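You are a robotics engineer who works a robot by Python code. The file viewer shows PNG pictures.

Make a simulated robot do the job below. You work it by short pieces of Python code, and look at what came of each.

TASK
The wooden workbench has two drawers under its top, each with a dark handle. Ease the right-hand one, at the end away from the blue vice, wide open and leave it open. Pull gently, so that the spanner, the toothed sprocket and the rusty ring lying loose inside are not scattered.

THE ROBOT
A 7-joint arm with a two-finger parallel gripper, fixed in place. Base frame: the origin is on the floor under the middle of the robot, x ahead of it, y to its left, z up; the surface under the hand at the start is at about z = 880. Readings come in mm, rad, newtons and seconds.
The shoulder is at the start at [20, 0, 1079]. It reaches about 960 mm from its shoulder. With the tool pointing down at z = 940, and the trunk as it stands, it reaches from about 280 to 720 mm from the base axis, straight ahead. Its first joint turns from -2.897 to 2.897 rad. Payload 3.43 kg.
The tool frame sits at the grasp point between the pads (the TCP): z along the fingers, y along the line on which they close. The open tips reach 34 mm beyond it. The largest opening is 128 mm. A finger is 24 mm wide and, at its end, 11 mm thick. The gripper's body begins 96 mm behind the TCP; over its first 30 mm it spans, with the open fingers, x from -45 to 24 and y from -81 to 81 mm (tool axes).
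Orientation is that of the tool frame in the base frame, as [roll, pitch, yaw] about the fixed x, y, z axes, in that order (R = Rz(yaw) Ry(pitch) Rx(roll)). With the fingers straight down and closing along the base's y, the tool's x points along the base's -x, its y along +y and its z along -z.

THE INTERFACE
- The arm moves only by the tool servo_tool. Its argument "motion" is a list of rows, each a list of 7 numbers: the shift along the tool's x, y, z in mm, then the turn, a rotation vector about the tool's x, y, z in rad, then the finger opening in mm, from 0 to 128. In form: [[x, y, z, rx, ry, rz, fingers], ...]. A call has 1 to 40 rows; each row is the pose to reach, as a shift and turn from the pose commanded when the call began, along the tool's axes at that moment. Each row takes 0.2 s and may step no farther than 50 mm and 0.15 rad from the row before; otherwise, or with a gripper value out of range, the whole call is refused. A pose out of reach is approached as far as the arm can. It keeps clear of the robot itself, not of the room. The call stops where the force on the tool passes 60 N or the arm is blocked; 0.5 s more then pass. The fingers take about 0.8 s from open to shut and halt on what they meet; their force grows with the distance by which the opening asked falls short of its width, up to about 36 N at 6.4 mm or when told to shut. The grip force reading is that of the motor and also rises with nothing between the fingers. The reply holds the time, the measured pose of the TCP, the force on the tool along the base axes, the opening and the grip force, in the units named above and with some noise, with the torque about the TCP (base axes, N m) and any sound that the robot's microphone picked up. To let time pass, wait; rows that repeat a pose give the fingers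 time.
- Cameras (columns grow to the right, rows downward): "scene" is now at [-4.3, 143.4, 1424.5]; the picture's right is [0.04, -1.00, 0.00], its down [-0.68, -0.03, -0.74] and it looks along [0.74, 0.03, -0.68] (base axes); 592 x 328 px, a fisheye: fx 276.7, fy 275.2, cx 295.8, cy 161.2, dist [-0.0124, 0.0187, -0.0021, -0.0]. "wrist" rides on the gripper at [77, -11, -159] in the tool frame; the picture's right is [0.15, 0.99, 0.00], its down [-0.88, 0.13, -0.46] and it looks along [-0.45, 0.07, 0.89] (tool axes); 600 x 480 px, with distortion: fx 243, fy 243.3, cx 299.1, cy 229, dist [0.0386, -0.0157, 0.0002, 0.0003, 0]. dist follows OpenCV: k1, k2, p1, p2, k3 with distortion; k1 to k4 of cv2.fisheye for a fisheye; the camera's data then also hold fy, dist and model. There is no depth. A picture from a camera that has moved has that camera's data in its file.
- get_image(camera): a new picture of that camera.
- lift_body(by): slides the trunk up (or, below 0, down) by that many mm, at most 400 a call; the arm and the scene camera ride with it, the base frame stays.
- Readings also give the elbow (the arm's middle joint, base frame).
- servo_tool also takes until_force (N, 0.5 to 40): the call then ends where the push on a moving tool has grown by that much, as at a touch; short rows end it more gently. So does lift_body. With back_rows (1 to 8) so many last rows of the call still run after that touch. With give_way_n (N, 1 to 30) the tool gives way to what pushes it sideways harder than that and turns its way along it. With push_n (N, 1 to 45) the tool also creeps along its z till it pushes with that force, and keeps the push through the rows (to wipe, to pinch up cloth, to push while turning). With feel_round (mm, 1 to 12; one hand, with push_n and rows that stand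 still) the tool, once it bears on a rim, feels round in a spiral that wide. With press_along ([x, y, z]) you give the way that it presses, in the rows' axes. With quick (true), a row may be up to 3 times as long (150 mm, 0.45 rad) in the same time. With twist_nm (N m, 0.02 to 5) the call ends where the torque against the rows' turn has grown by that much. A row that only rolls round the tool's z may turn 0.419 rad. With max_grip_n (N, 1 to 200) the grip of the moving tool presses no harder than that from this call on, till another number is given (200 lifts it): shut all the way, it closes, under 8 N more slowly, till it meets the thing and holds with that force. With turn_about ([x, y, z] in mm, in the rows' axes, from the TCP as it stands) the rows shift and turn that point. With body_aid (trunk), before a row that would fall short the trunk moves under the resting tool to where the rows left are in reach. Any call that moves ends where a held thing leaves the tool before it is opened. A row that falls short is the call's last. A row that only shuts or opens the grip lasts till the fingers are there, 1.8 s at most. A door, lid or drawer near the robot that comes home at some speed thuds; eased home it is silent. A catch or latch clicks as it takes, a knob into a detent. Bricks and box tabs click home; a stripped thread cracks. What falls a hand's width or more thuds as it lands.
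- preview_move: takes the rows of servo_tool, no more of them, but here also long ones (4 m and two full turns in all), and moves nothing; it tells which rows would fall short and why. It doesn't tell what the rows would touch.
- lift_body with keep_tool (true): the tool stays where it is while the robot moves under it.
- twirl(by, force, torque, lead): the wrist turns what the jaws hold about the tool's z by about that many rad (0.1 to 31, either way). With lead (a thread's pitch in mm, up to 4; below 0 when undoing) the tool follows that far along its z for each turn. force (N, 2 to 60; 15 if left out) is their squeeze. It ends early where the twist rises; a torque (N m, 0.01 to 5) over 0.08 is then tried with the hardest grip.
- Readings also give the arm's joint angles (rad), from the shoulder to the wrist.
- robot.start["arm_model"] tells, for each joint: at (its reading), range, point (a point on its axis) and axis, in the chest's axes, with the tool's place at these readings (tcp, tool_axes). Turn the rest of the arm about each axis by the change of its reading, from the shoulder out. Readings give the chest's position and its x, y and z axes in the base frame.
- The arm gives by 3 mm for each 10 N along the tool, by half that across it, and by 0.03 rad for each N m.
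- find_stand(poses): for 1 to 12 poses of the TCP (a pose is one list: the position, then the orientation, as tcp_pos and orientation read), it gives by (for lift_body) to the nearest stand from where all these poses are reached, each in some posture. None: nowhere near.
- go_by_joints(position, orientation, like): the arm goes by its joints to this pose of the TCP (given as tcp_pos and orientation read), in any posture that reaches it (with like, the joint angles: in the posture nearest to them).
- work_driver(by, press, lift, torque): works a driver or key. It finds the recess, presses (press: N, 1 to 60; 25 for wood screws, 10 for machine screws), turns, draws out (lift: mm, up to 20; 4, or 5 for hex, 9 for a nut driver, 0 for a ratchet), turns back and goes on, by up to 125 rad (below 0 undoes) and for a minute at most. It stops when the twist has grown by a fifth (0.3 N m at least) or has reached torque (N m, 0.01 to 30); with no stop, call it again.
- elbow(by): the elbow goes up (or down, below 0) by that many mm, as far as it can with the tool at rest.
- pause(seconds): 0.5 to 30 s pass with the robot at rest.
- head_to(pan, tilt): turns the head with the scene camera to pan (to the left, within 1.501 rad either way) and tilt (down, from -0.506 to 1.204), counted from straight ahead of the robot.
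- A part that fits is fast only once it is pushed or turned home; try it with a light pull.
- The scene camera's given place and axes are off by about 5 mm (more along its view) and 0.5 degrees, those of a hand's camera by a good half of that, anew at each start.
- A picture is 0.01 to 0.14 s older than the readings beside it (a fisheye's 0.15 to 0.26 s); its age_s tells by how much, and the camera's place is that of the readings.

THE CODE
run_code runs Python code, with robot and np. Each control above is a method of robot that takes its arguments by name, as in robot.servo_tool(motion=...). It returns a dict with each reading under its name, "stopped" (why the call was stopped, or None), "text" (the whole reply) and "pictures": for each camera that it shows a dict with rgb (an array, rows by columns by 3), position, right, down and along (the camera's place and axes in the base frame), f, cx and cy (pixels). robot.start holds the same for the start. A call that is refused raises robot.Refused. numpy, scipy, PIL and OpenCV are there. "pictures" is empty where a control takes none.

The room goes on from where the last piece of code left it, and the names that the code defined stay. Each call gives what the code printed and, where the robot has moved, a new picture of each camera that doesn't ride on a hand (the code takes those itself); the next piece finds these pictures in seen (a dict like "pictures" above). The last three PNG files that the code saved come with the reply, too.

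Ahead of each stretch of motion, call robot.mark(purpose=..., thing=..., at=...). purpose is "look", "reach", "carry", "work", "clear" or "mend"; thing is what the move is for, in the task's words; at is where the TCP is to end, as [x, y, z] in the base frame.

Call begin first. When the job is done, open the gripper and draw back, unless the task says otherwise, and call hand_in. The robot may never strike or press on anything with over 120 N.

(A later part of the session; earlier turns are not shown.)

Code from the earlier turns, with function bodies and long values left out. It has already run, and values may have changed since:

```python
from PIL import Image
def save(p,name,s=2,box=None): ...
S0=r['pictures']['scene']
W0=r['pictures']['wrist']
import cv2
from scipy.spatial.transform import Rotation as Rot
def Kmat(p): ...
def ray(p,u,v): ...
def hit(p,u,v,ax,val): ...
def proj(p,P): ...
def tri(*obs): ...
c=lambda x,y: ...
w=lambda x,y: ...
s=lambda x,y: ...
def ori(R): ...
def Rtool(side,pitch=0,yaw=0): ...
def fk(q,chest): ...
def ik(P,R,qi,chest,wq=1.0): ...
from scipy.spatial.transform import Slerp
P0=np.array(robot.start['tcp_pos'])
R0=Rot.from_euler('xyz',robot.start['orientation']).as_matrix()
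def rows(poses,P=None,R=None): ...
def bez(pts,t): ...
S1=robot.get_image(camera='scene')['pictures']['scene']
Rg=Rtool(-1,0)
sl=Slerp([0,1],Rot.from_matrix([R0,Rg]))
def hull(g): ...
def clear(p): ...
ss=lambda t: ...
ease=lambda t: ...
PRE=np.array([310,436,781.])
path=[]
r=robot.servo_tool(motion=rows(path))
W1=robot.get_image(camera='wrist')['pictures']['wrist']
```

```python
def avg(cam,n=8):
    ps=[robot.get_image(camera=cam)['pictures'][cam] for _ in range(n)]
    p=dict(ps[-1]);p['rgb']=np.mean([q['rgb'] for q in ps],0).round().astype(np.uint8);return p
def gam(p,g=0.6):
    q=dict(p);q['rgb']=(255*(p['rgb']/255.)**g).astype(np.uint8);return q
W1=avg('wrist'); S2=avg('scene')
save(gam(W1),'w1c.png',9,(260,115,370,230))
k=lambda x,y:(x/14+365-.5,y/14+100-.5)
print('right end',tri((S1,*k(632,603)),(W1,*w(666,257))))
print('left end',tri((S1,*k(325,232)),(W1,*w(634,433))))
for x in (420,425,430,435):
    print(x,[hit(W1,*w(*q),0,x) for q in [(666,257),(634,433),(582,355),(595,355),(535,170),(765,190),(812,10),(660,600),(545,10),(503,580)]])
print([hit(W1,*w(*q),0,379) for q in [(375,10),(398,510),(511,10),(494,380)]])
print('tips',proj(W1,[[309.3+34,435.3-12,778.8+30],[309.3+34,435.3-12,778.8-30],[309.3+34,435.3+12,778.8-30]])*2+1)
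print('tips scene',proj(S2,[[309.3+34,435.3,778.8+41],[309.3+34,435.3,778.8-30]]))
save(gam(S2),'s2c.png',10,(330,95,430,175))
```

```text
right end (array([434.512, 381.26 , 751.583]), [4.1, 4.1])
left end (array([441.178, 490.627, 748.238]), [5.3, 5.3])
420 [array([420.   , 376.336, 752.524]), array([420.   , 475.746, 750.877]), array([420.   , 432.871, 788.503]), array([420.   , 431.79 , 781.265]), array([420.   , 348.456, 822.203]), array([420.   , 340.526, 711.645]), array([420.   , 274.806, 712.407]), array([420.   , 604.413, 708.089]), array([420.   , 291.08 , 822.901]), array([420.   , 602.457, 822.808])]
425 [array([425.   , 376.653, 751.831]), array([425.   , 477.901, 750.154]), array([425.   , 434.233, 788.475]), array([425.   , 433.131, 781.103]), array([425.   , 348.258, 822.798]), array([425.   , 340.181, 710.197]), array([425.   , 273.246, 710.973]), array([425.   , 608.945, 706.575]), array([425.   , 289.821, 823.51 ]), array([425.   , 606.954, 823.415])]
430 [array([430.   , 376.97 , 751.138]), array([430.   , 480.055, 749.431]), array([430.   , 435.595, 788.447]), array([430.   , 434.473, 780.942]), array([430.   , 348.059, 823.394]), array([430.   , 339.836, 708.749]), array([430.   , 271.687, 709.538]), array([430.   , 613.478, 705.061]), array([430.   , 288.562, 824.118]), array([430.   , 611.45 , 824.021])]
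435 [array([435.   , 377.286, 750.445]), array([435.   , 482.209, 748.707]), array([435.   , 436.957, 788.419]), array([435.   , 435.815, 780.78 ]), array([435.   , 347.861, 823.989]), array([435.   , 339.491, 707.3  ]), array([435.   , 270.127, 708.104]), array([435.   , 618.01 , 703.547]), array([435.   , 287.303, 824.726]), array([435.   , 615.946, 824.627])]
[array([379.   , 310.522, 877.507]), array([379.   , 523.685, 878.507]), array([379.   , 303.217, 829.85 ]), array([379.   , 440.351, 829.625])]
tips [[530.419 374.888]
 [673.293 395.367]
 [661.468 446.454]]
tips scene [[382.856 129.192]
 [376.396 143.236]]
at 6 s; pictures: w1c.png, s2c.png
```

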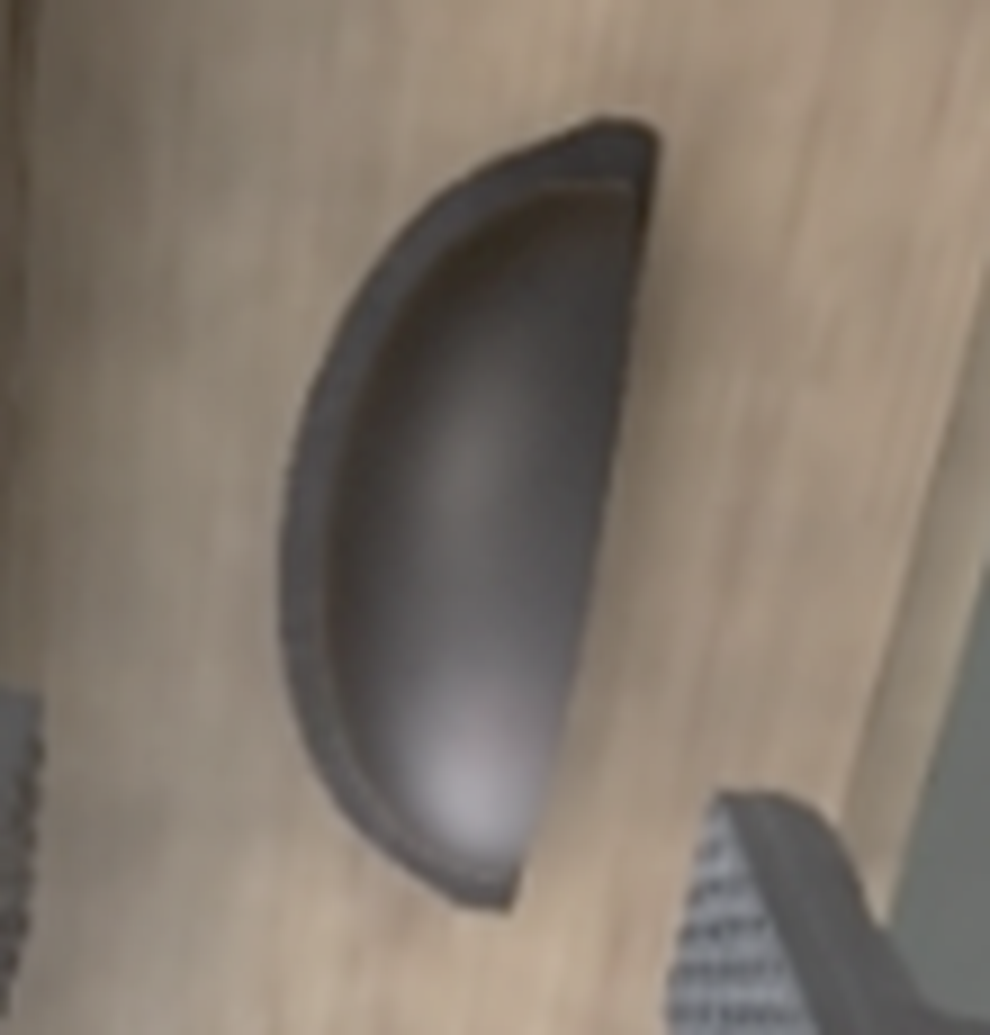

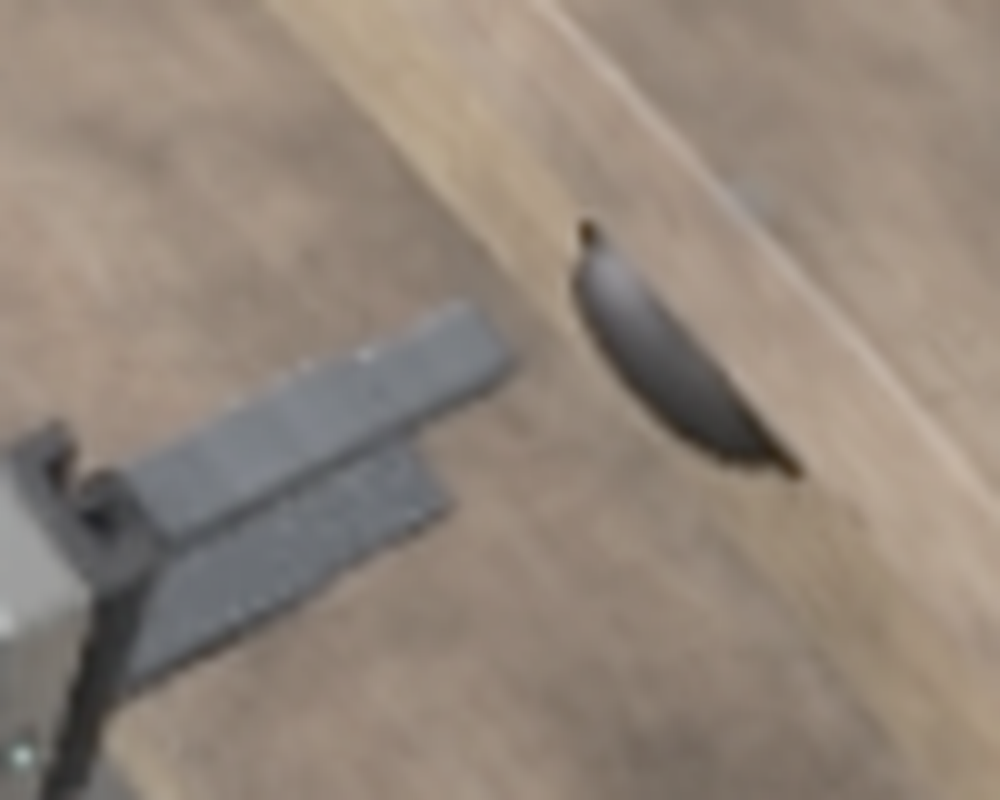

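```python
m=lambda x,y:(x/10+330-.5,y/10+95-.5)
print('lower tip right corner',tri((S2,*m(455,495)),(W1,*w(679,405))))
for q in [(528,384),(679,405)]: print(hit(W1,*w(*q),1,435.3-12),hit(W1,*w(*q),0,343.3))
print(hit(W1,*w(668,453),1,435.3+12),hit(W1,*w(668,453),0,343.3))
for q in [(444,371),(446,424),(758,417),(744,464)]: print(hit(W0,*w(*q),2,1002.2-34))
print('edge S2',[hit(S2,*m(*q),2,878) for q in [(545,5),(725,195),(995,510)]])
print('tips S2',hit(S2,*m(455,495),2,748.8),hit(S2,*m(520,362),2,812),hit(S2,*m(470,298),2,817))
print('tips S0',hit(S0,*c(838,208),2,968),hit(S0,*c(1090,220),2,968),hit(S0,*c(850,175),2,968))
print('rim S2',[hit(S1,*k(*q),2,750) for q in [(632,603),(580,585),(520,583),(420,520),(350,440),(308,340),(320,275),(325,232)]])
save(gam(W1),'w1c.png',5,(170,170,440,330))
```

```text
lower tip right corner (array([340.136, 431.13 , 746.684]), [4.9, 4.9])
[331.792 423.3   808.316] [343.3   427.347 809.473]
[332.311 423.3   747.994] [343.3   427.153 745.469]
[337.438 447.3   746.609] [343.3   450.048 745.256]
[404.641 334.25  968.2  ]
[427.861 335.086 968.2  ]
[405.448 465.197 968.2  ]
[427.979 465.677 968.2  ]
edge S2 [array([378.608, 495.493, 878.   ]), array([380.058, 423.594, 878.   ]), array([379.832, 317.221, 878.   ])]
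tips S2 [337.924 435.242 748.8  ] [342.006 436.422 812.   ] [339.552 457.525 817.   ]
tips S0 [407.061 473.02  968.   ] [407.963 340.205 968.   ] [429.741 475.067 968.   ]
rim S2 [array([436.438, 386.034, 750.   ]), array([428.723, 395.319, 750.   ]), array([416.726, 402.395, 750.   ]), array([407.   , 425.549, 750.   ]), array([406.371, 448.984, 750.   ]), array([415.163, 473.962, 750.   ]), array([429.358, 486.346, 750.   ]), array([438.372, 495.038, 750.   ])]
at 6 s; pictures: w1c.png
```

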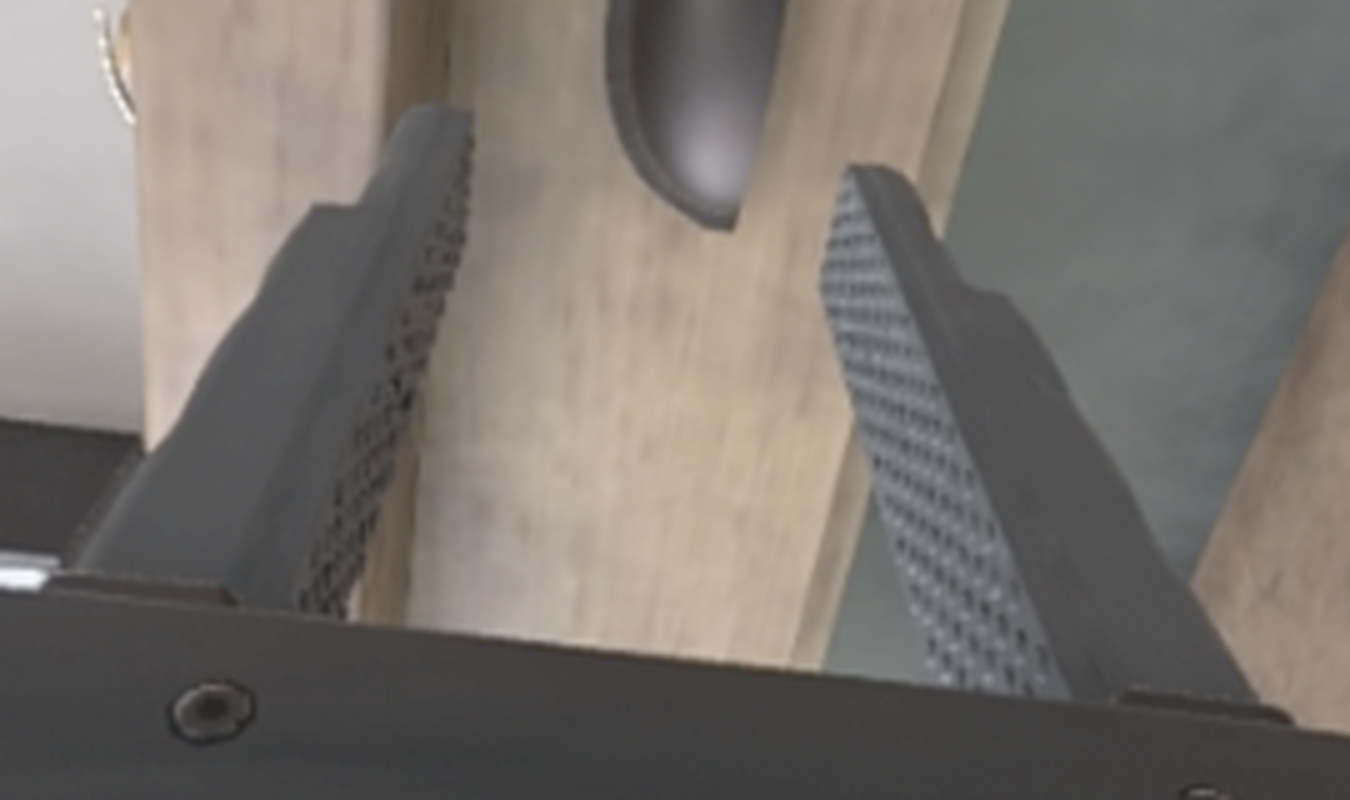

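```python
cmdP=np.array([309.3,435.3,778.8])
G1=np.array([380,428,767.])
path=[(bez([cmdP,[335,428,767],G1],t),Rg,60-10*min(1,2*t)) for t in ease(np.linspace(0,1,7)[1:])]
robot.mark(purpose='reach',thing='dark handle of the right-hand drawer',at=[399,428,767])
r=robot.servo_tool(motion=rows(path)); print(r['text'])
cmdP=G1.copy()
W2=avg('wrist'); save(gam(W2),'w2.png',2); save(gam(W2),'w2c.png',6,(220,110,400,290))
print({k:v for k,v in W2.items() if k!='rgb'})
```

```text
clock: 7.9
tcp_pos: [379.4, 427.3, 767.6]
orientation: [-1.57, -0.004, -1.57]
force: [-0.3, 1.2, 0.1]
torque: [0.01, 0.01, 0.01]
finger_gap: 49.9
gripper_force: 0.0
joint angles: [-1.696, 1.466, -0.429, 1.628, -1.461, 1.15, 1.47]
elbow: [-8.9, 361.0, 1084.4]
joints allow a turn about the tool's z of: [1.396, -4.363]
trunk travel left (down, up): [-143.0, 181.0]
chest position: [0.8, -0.7, 1080.4]
chest axes: [[1.0, 0.0, 0.0], [0.0, 1.0, 0.0], [0.0, 0.0, 1.0]]
head pan, tilt: [1.052, 1.08]
{'position': array([219.2, 350.7, 781.5]), 'right': array([ 0.   , -0.149, -0.989]), 'down': array([-0.457,  0.879, -0.133]), 'along': array([ 0.889,  0.452, -0.068]), 'f': 243.0, 'cx': 299.1, 'cy': 229.0, 'fy': 243.3, 'dist': array([ 0.039, -0.016,  0.   ,  0.   ,  0.   ]), 'model': 'radial', 'age_s': 0.044}
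at 8 s; pictures: scene, w2.png, w2c.png
```

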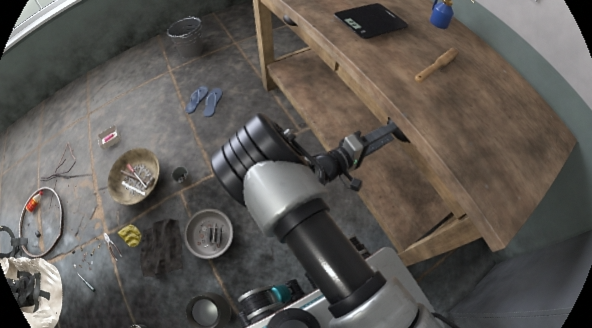

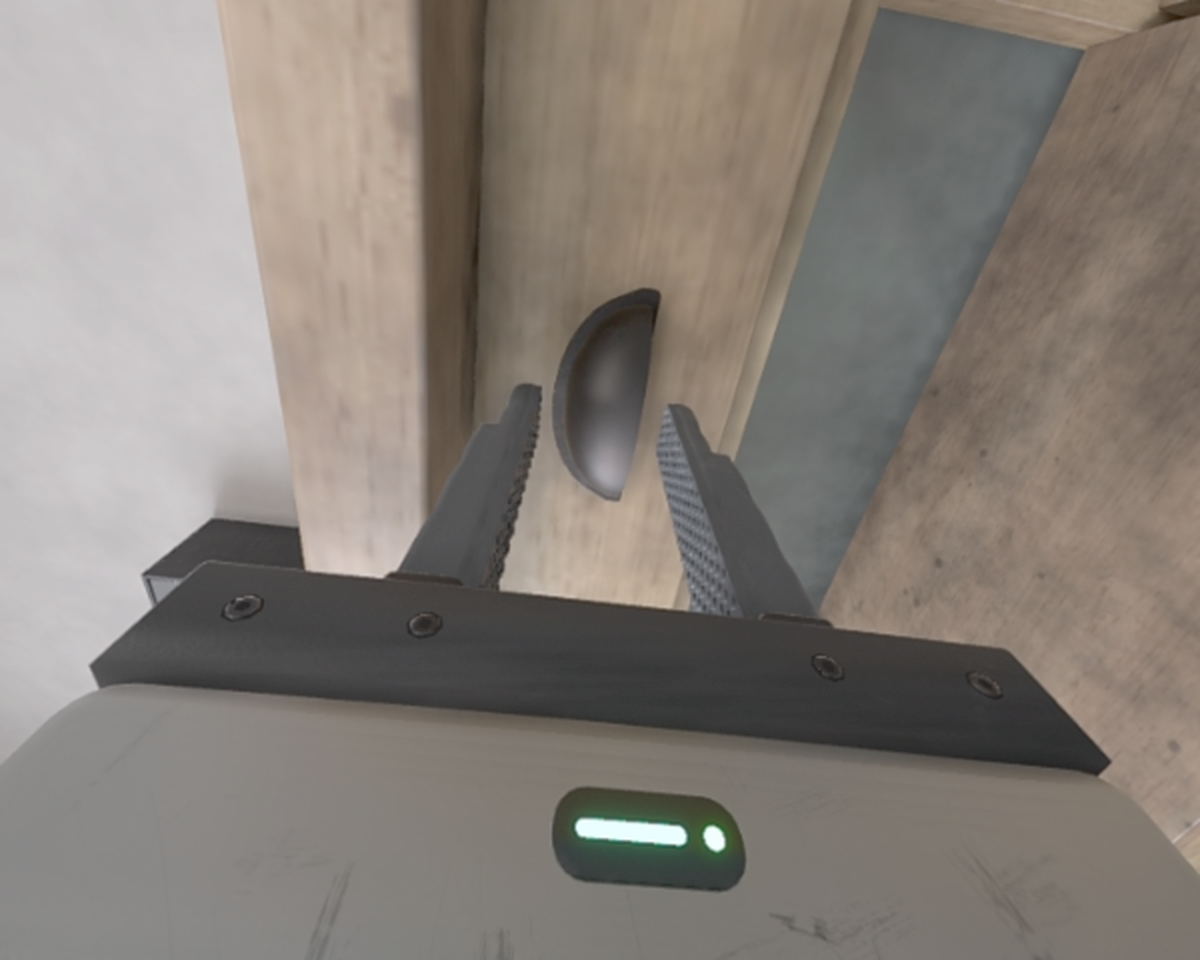

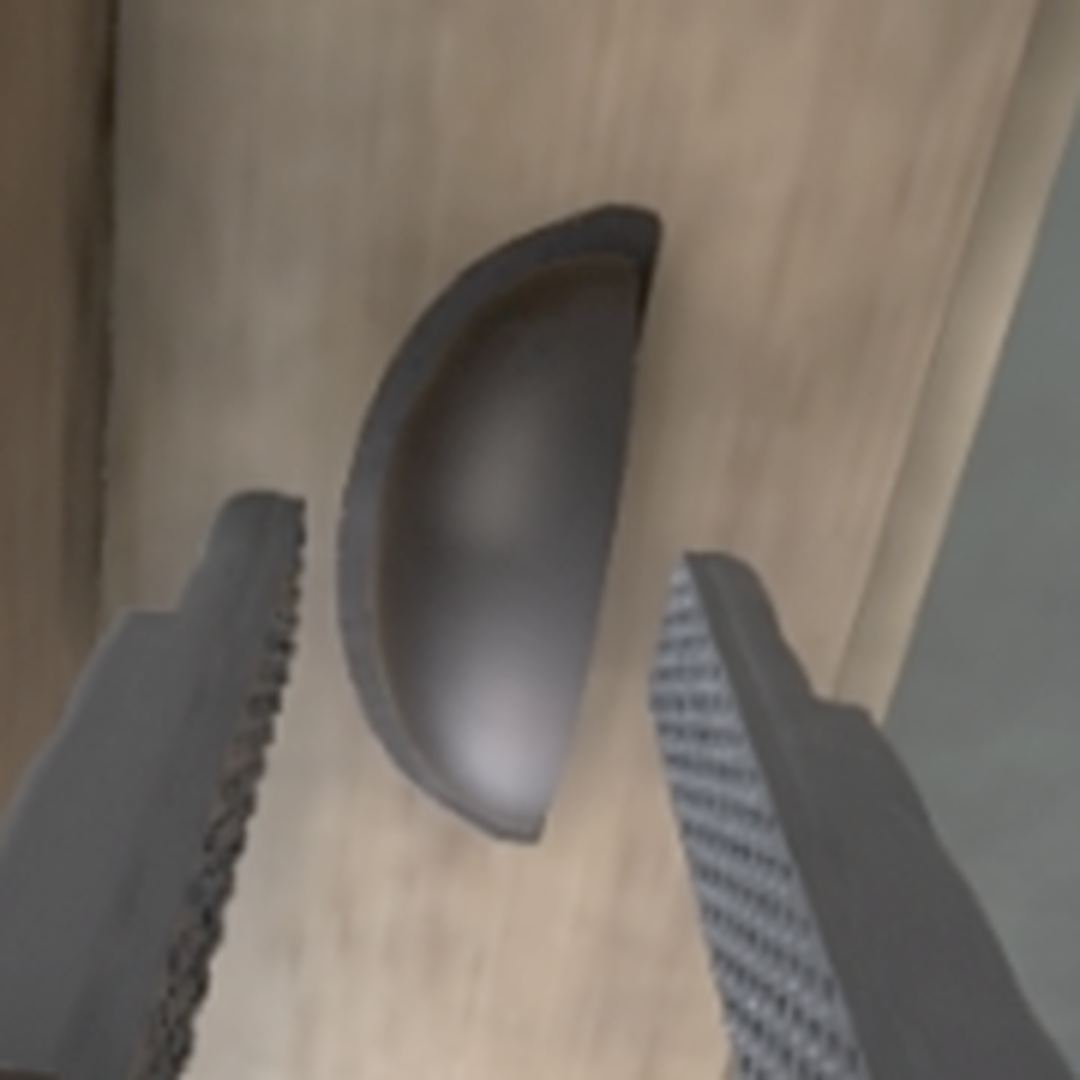

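```python
a=lambda x,y:(x/9+260-.5,y/9+115-.5)
b=lambda x,y:(x/6+220-.5,y/6+110-.5)
print(tri((W1,*a(660,135)),(W2,*b(661,218))))
print(tri((W1,*a(512,912)),(W2,*b(538,842))))
print(tri((W1,*a(605,116)),(W2,*b(610,203))))
for x in (425,430,435,440,445):
    A=[hit(W1,*a(*q),0,x) for q in [(630,119),(490,910)]];B=[hit(W2,*b(*q),0,x) for q in [(635,206),(520,841)]]
    print(x,A[1][1]-A[0][1],B[1][1]-B[0][1],(B[0]+B[1])/2)
print([hit(W2,*b(*q),0,435) for q in [(378,540),(338,540),(661,225),(538,842)]])
print([hit(W2,*b(*q),0,413.4) for q in [(304,500),(686,553),(650,690)]])
# plane sweep on wood texture
def ortho(p,x):
    Y,Z=np.meshgrid(np.arange(300,520,1.),np.arange(715,818,1.))
    uv=proj(p,np.c_[np.full(Y.size,x),Y.ravel(),Z.ravel()]).astype(np.float32).reshape(*Y.shape,2)
    g=np.log(cv2.remap(p['rgb'].mean(2).astype(np.float32),uv[...,0],uv[...,1],cv2.INTER_CUBIC)+5)
    return cv2.GaussianBlur(g,(0,0),1)-cv2.GaussianBlur(g,(0,0),5)
for x in range(420,452,3):
    A=ortho(W1,x)[:,:66];B=ortho(W2,x)[:,:66]
    M=cv2.matchTemplate(A,B[4:-4,4:-4],cv2.TM_CCOEFF_NORMED);print(x,round(float(M.max()),3),np.unravel_index(M.argmax(),M.shape))
```

```text
(array([438.667, 378.935, 749.961]), [0.7, 0.7])
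(array([428.415, 479.091, 750.856]), [1.0, 1.0])
(array([430.129, 377.11 , 758.257]), [0.9, 0.9])
425 101.00360447124677 100.97089436997464 [425.    426.661 755.846]
430 102.83670074114241 103.42402591443465 [430.    428.506 755.223]
435 104.66979701103793 105.87715745889471 [435.    430.352 754.6  ]
440 106.50289328093356 108.33028900335472 [440.    432.197 753.977]
445 108.33598955082908 110.78342054781473 [445.    434.043 753.353]
[array([435.   , 431.978, 785.034]), array([435.   , 432.915, 791.224]), array([435.   , 379.365, 750.989]), array([435.   , 483.024, 750.941])]
[array([413.4  , 419.549, 795.536]), array([413.4  , 419.299, 741.366]), array([413.4  , 441.193, 742.021])]
420 0.913 (np.int64(3), np.int64(5))
423 0.916 (np.int64(3), np.int64(5))
426 0.913 (np.int64(3), np.int64(5))
429 0.913 (np.int64(2), np.int64(5))
432 0.914 (np.int64(2), np.int64(5))
435 0.911 (np.int64(2), np.int64(5))
438 0.905 (np.int64(2), np.int64(5))
441 0.898 (np.int64(2), np.int64(5))
444 0.892 (np.int64(2), np.int64(5))
447 0.883 (np.int64(2), np.int64(5))
450 0.872 (np.int64(2), np.int64(5))
at 8 s; pictures: none, as the robot has not moved
```

```python
mo=[[0,0,float(d),0,0,0,50] for d in np.arange(2.5,35.1,2.5)]
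r=robot.servo_tool(motion=mo,until_force=3.5); print(r['text'])
W3=avg('wrist'); save(gam(W3),'w3c.png',6,(220,110,400,290))
```

```text
clock: 10.7
tcp_pos: [403.0, 428.3, 767.9]
orientation: [-1.57, -0.004, -1.57]
force: [-1.2, -0.1, -0.3]
torque: [0.0, -0.04, -0.03]
finger_gap: 49.9
gripper_force: 0.0
joint angles: [-1.662, 1.48, -0.452, 1.604, -1.489, 1.126, 1.471]
elbow: [4.2, 360.5, 1079.1]
joints allow a turn about the tool's z of: [1.571, -4.363]
trunk travel left (down, up): [-143.0, 181.0]
chest position: [0.8, -0.7, 1080.3]
chest axes: [[1.0, 0.0, 0.0], [0.0, 1.0, 0.0], [0.0, 0.0, 1.0]]
head pan, tilt: [1.052, 1.08]
stopped in row 12: the force on the tool changed by as much as was asked; the commanded pose now lies on the row's line, as far along as the tool got
at 11 s; pictures: scene, w3c.png
```

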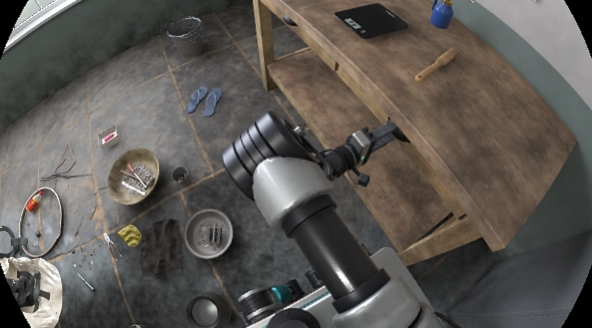

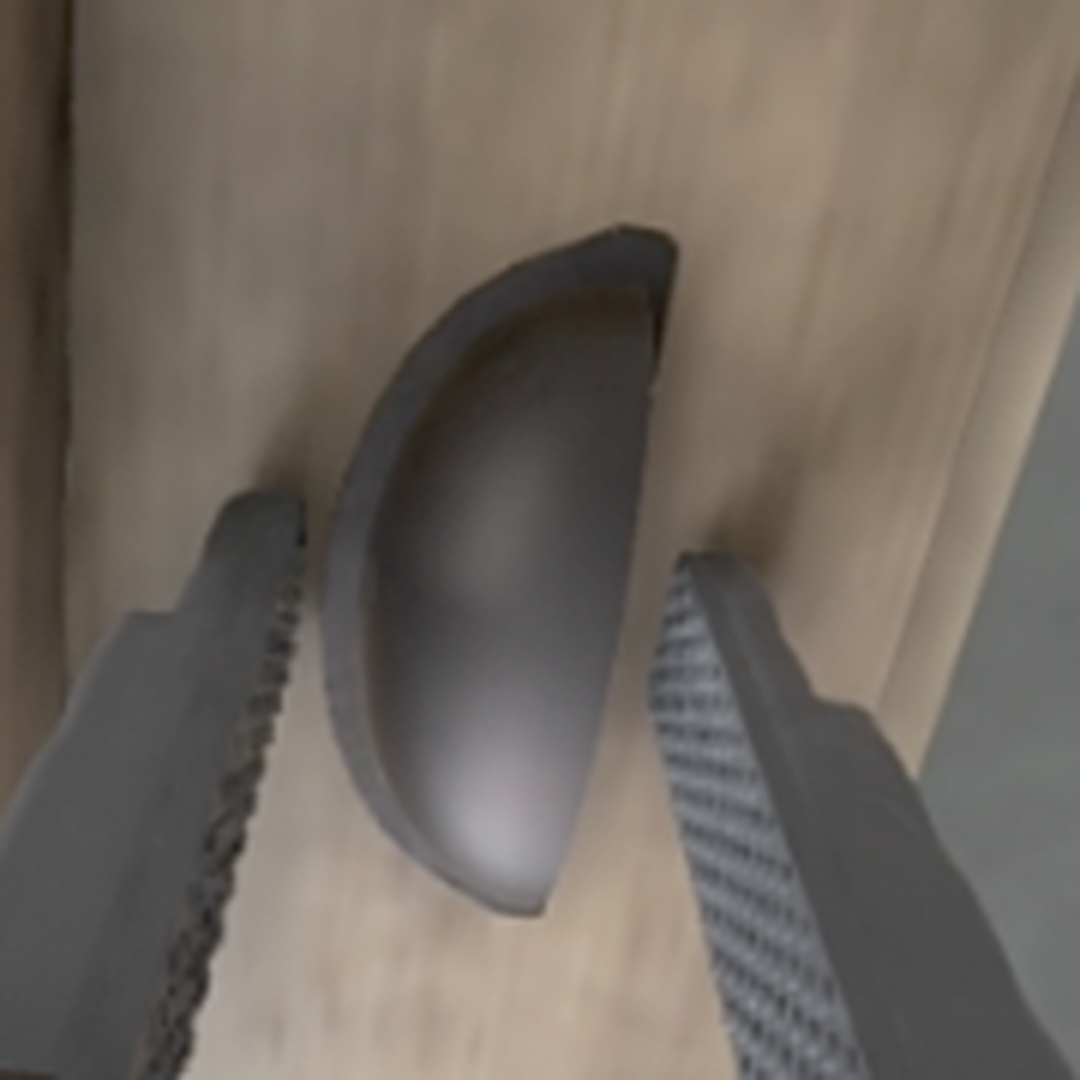

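```python
r=robot.servo_tool(motion=[[0,1.2,-3.2,0,0,0,47],[0,1.2,-3.2,0,0,0,0]],max_grip_n=60); print(r['text'])
W4=avg('wrist'); save(gam(W4),'w4c.png',6,(220,110,400,290))
```

```text
clock: 11.4
tcp_pos: [402.2, 427.1, 768.4]
orientation: [-1.566, 0.001, -1.569]
force: [3.3, -0.2, 7.3]
torque: [-0.29, -0.11, 0.03]
finger_gap: 33.2
gripper_force: 35.9
joint angles: [-1.663, 1.48, -0.454, 1.606, -1.487, 1.129, 1.475]
elbow: [4.2, 360.5, 1079.1]
joints allow a turn about the tool's z of: [1.571, -4.363]
trunk travel left (down, up): [-143.0, 181.0]
chest position: [0.7, -0.9, 1080.5]
chest axes: [[1.0, 0.0, 0.0002], [0.0, 1.0, 0.0003], [-0.0002, -0.0003, 1.0]]
head pan, tilt: [1.052, 1.08]
at 11 s; pictures: scene, w4c.png
```

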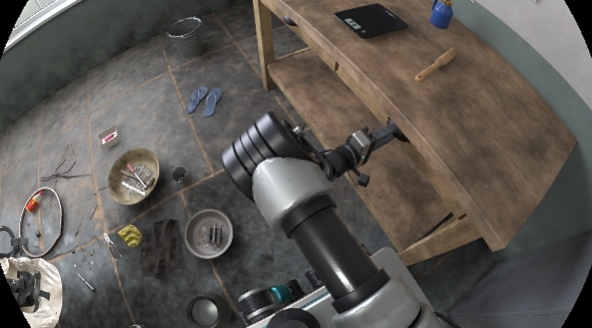

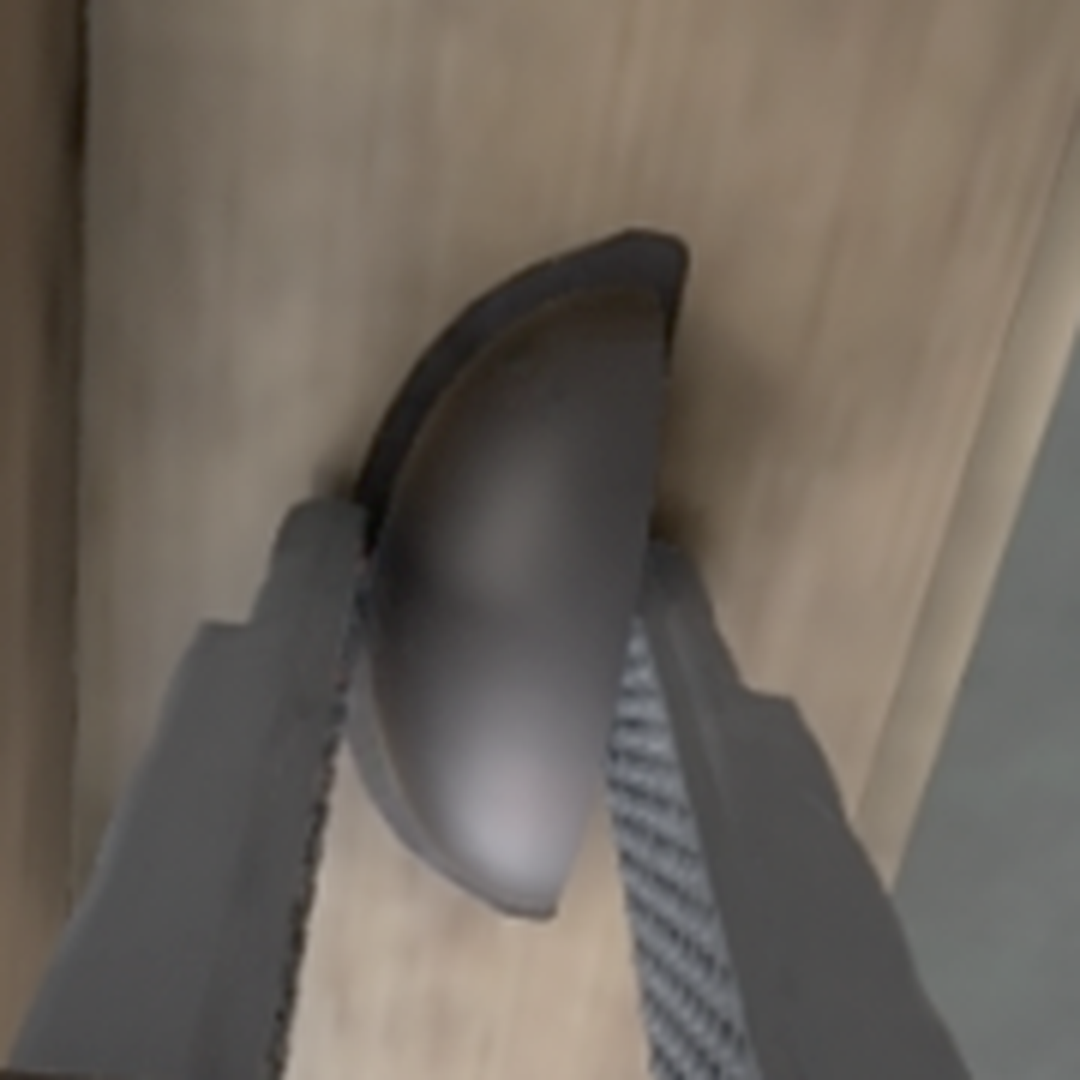

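```python
robot.mark(purpose='work',thing='right-hand drawer',at=[222,428,767])
st=np.array([0.7,1.5,2.5,3.5,4.5]+[5]*31+[4.5,3.5,2.5,1.3]);D=np.cumsum(st)
mo=[[0,-0.8*min(1,d/8),-float(d),0,0,0,0] for d in D]
r=robot.servo_tool(motion=mo,until_force=25); print(r['text'])
W5=avg('wrist'); save(gam(W5),'w5c.png',6,(220,110,400,290))
S5=avg('scene'); save(gam(S5,0.8),'s5.png',4,(220,30,560,328))
```

```text
clock: 19.9
tcp_pos: [223.9, 428.7, 769.3]
orientation: [-1.566, 0.001, -1.571]
force: [5.7, 1.3, 3.7]
torque: [-0.21, 0.13, 0.06]
finger_gap: 33.5
gripper_force: 36.0
joint angles: [-1.789, 1.384, -0.119, 1.665, -1.365, 1.482, 1.456]
elbow: [-57.0, 352.6, 1109.6]
joints allow a turn about the tool's z of: [0.175, -4.363]
trunk travel left (down, up): [-143.0, 181.0]
chest position: [0.7, 0.8, 1078.7]
chest axes: [[1.0, 0.0, -0.0002], [0.0, 1.0, 0.0], [0.0002, 0.0, 1.0]]
head pan, tilt: [1.052, 1.08]
at 20 s; pictures: scene, w5c.png, s5.png
```

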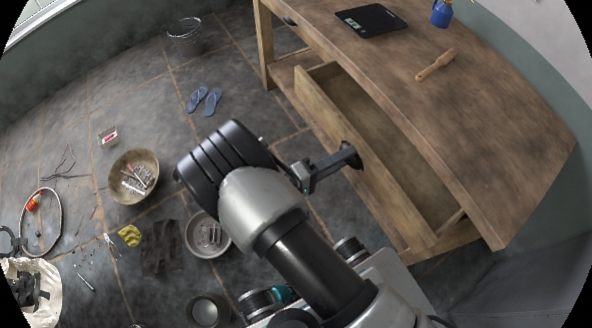

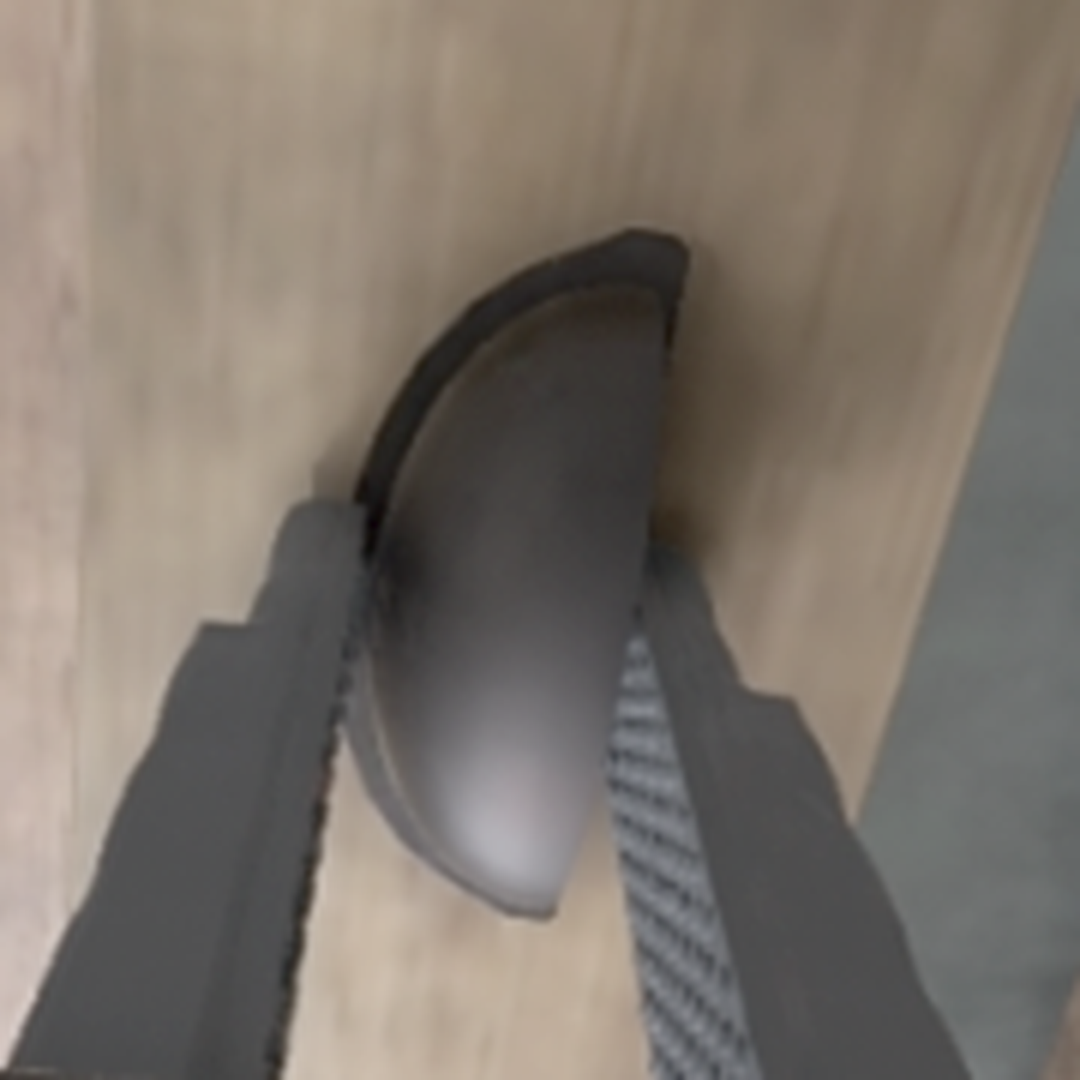

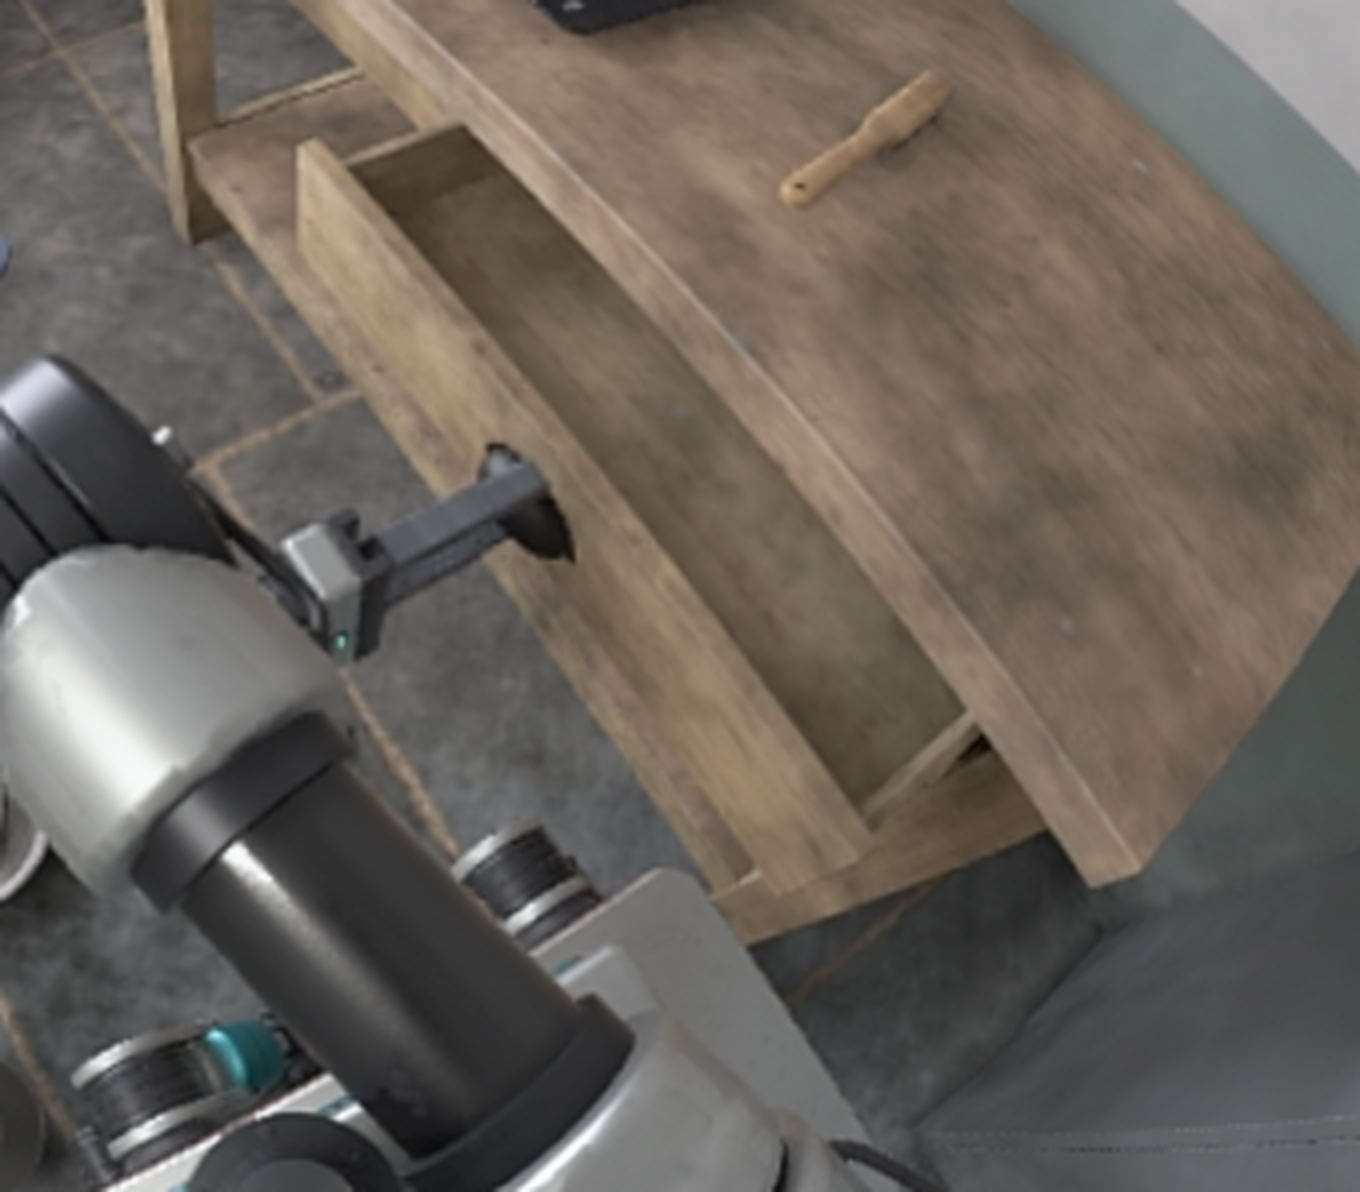

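```python
save(gam(W5),'w5.png',2)
im=np.array(Image.fromarray(gam(S1,0.8)['rgb']).resize((592*5,328*5),Image.LANCZOS))
for x in (258,200,150,100,50,0):
    uv=(proj(S1,[[x,250,707],[x,125,707],[x,125,824]])+.5)*5
    cv2.polylines(im,[uv.astype(np.int32)],False,(255,0,0),1);cv2.putText(im,str(x),tuple(int(v) for v in uv[1]),0,0.7,(255,255,0),2)
Image.fromarray(im[1050:,1100:2700]).save('s1o.png')
print([hit(S1,*s(930,668),2,z) for z in (580,620,660,700)])
print([hit(S1,*s(735,772),2,z) for z in (600,800,1000,1200,1300)])
print([hit(S1,*s(990,800),2,z) for z in (600,800,1000,1200,1300)])
print(robot.preview_move(motion=[[0,0,-d,0,0,0,0] for d in range(20,301,20)])['text'])
```

```text
[array([177.776, 154.527, 580.   ]), array([166.301, 156.622, 620.   ]), array([154.825, 158.716, 660.   ]), array([143.35 , 160.811, 700.   ])]
[array([-80.583, 169.077, 600.   ]), array([-74.703, 176.169, 800.   ]), array([ -68.822,  183.262, 1000.   ]), array([ -62.942,  190.354, 1200.   ]), array([ -60.002,  193.9  , 1300.   ])]
[array([145.984, -20.836, 600.   ]), array([ 95.13 ,  33.812, 800.   ]), array([  44.277,   88.459, 1000.   ]), array([  -6.577,  143.107, 1200.   ]), array([ -32.004,  170.431, 1300.   ])]
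would fall short: row 10, 11, 12, 13, 14, 15 (row 10: the arm would meet the robot's body; short by 8.0 mm and 0.0 rad; the last pose is in reach with the trunk moved by -100.0 mm; with body_aid the robot looks for a place from which the rows are in reach)
at 20 s; pictures: scene, w5.png, s1o.png
```

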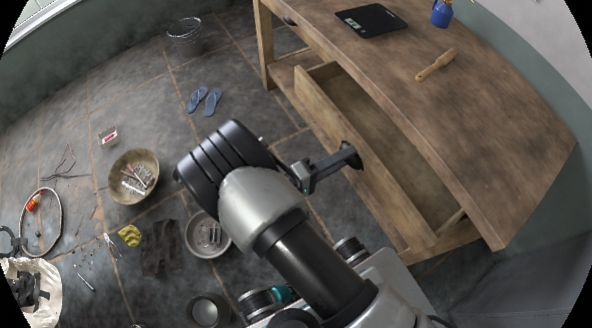

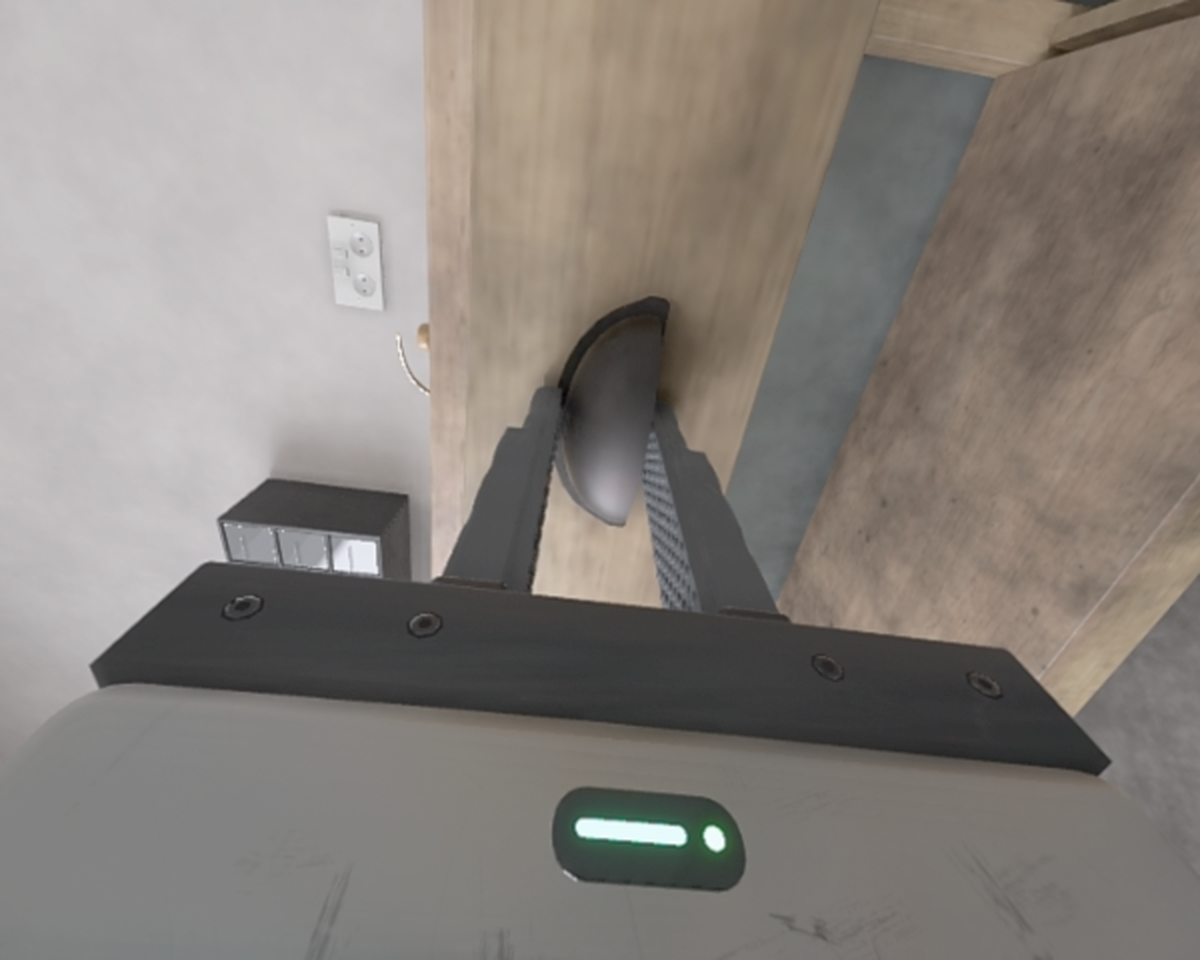

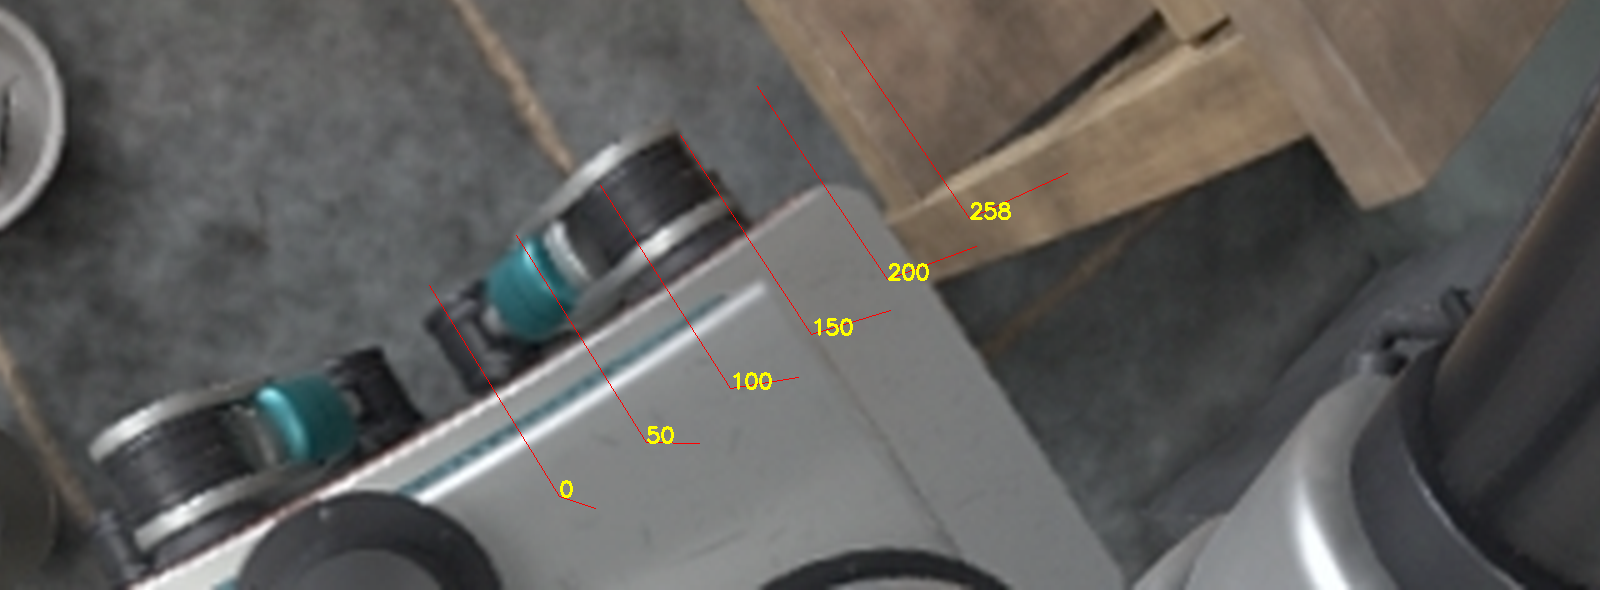

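```python
o=lambda x,y:((x+1100)/5-.5,(y+1050)/5-.5)
ring=[(762,588),(800,565),(845,553),(890,549),(960,560),(1010,587)]
for z in range(600,1101,50):
    P=np.array([hit(S1,*o(*q),2,z) for q in ring]); print(z,np.hypot(P[:,0]-20.8+2,P[:,1]+0.7-9).round(), hit(S1,*o(765,285),2,z).round(), proj(W0,hit(S1,*o(765,285),2,z)),proj(S0,hit(S1,*o(765,285),2,z)))
print('nadir',(proj(S1,[-57.1,197.4,0])+.5)*5-[1100,1050])
save(S1,'s1d.png',8,(230,228,450,328))
```

```text
600 [ 58.  84. 110. 136. 177. 207.] [175. 154. 600.] [[173.227 -32.348]] [[294.454 329.395]]
650 [ 50.  74.  98. 121. 157. 184.] [160. 157. 650.] [[159.105 -61.388]] [[293.15  330.585]]
700 [ 45.  66.  86. 106. 138. 162.] [146. 160. 700.] [[141.53  -97.521]] [[291.66  331.939]]
750 [ 45.  61.  77.  94. 120. 140.] [131. 162. 750.] [[ 121.09  -139.512]] [[289.942 333.494]]
800 [ 49.  60.  71.  84. 104. 120.] [117. 165. 800.] [[ 107.235 -167.842]] [[287.939 335.297]]
850 [ 57.  64.  69.  77.  90. 101.] [102. 168. 850.] [[177.195 -23.293]] [[285.574 337.413]]
900 [68. 70. 72. 74. 80. 85.] [ 88. 171. 900.] [[1231.757 2149.31 ]] [[282.741 339.93 ]]
950 [79. 80. 78. 77. 75. 73.] [ 73. 173. 950.] [[39149.116 80167.962]] [[279.287 342.973]]
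1000 [92. 91. 87. 83. 76. 69.] [  59.  176. 1000.] [[1.854e+12 3.809e+12]] [[274.985 346.723]]
1050 [105. 103.  99.  94.  83.  72.] [  44.  179. 1050.] [[-38533.315 -79441.368]] [[269.482 351.455]]
1100 [119. 117. 112. 106.  95.  83.] [  30.  181. 1100.] [[-148.557 -689.145]] [[262.208 357.603]]
nadir [[381.5   431.857]]
at 20 s; pictures: s1d.png
```

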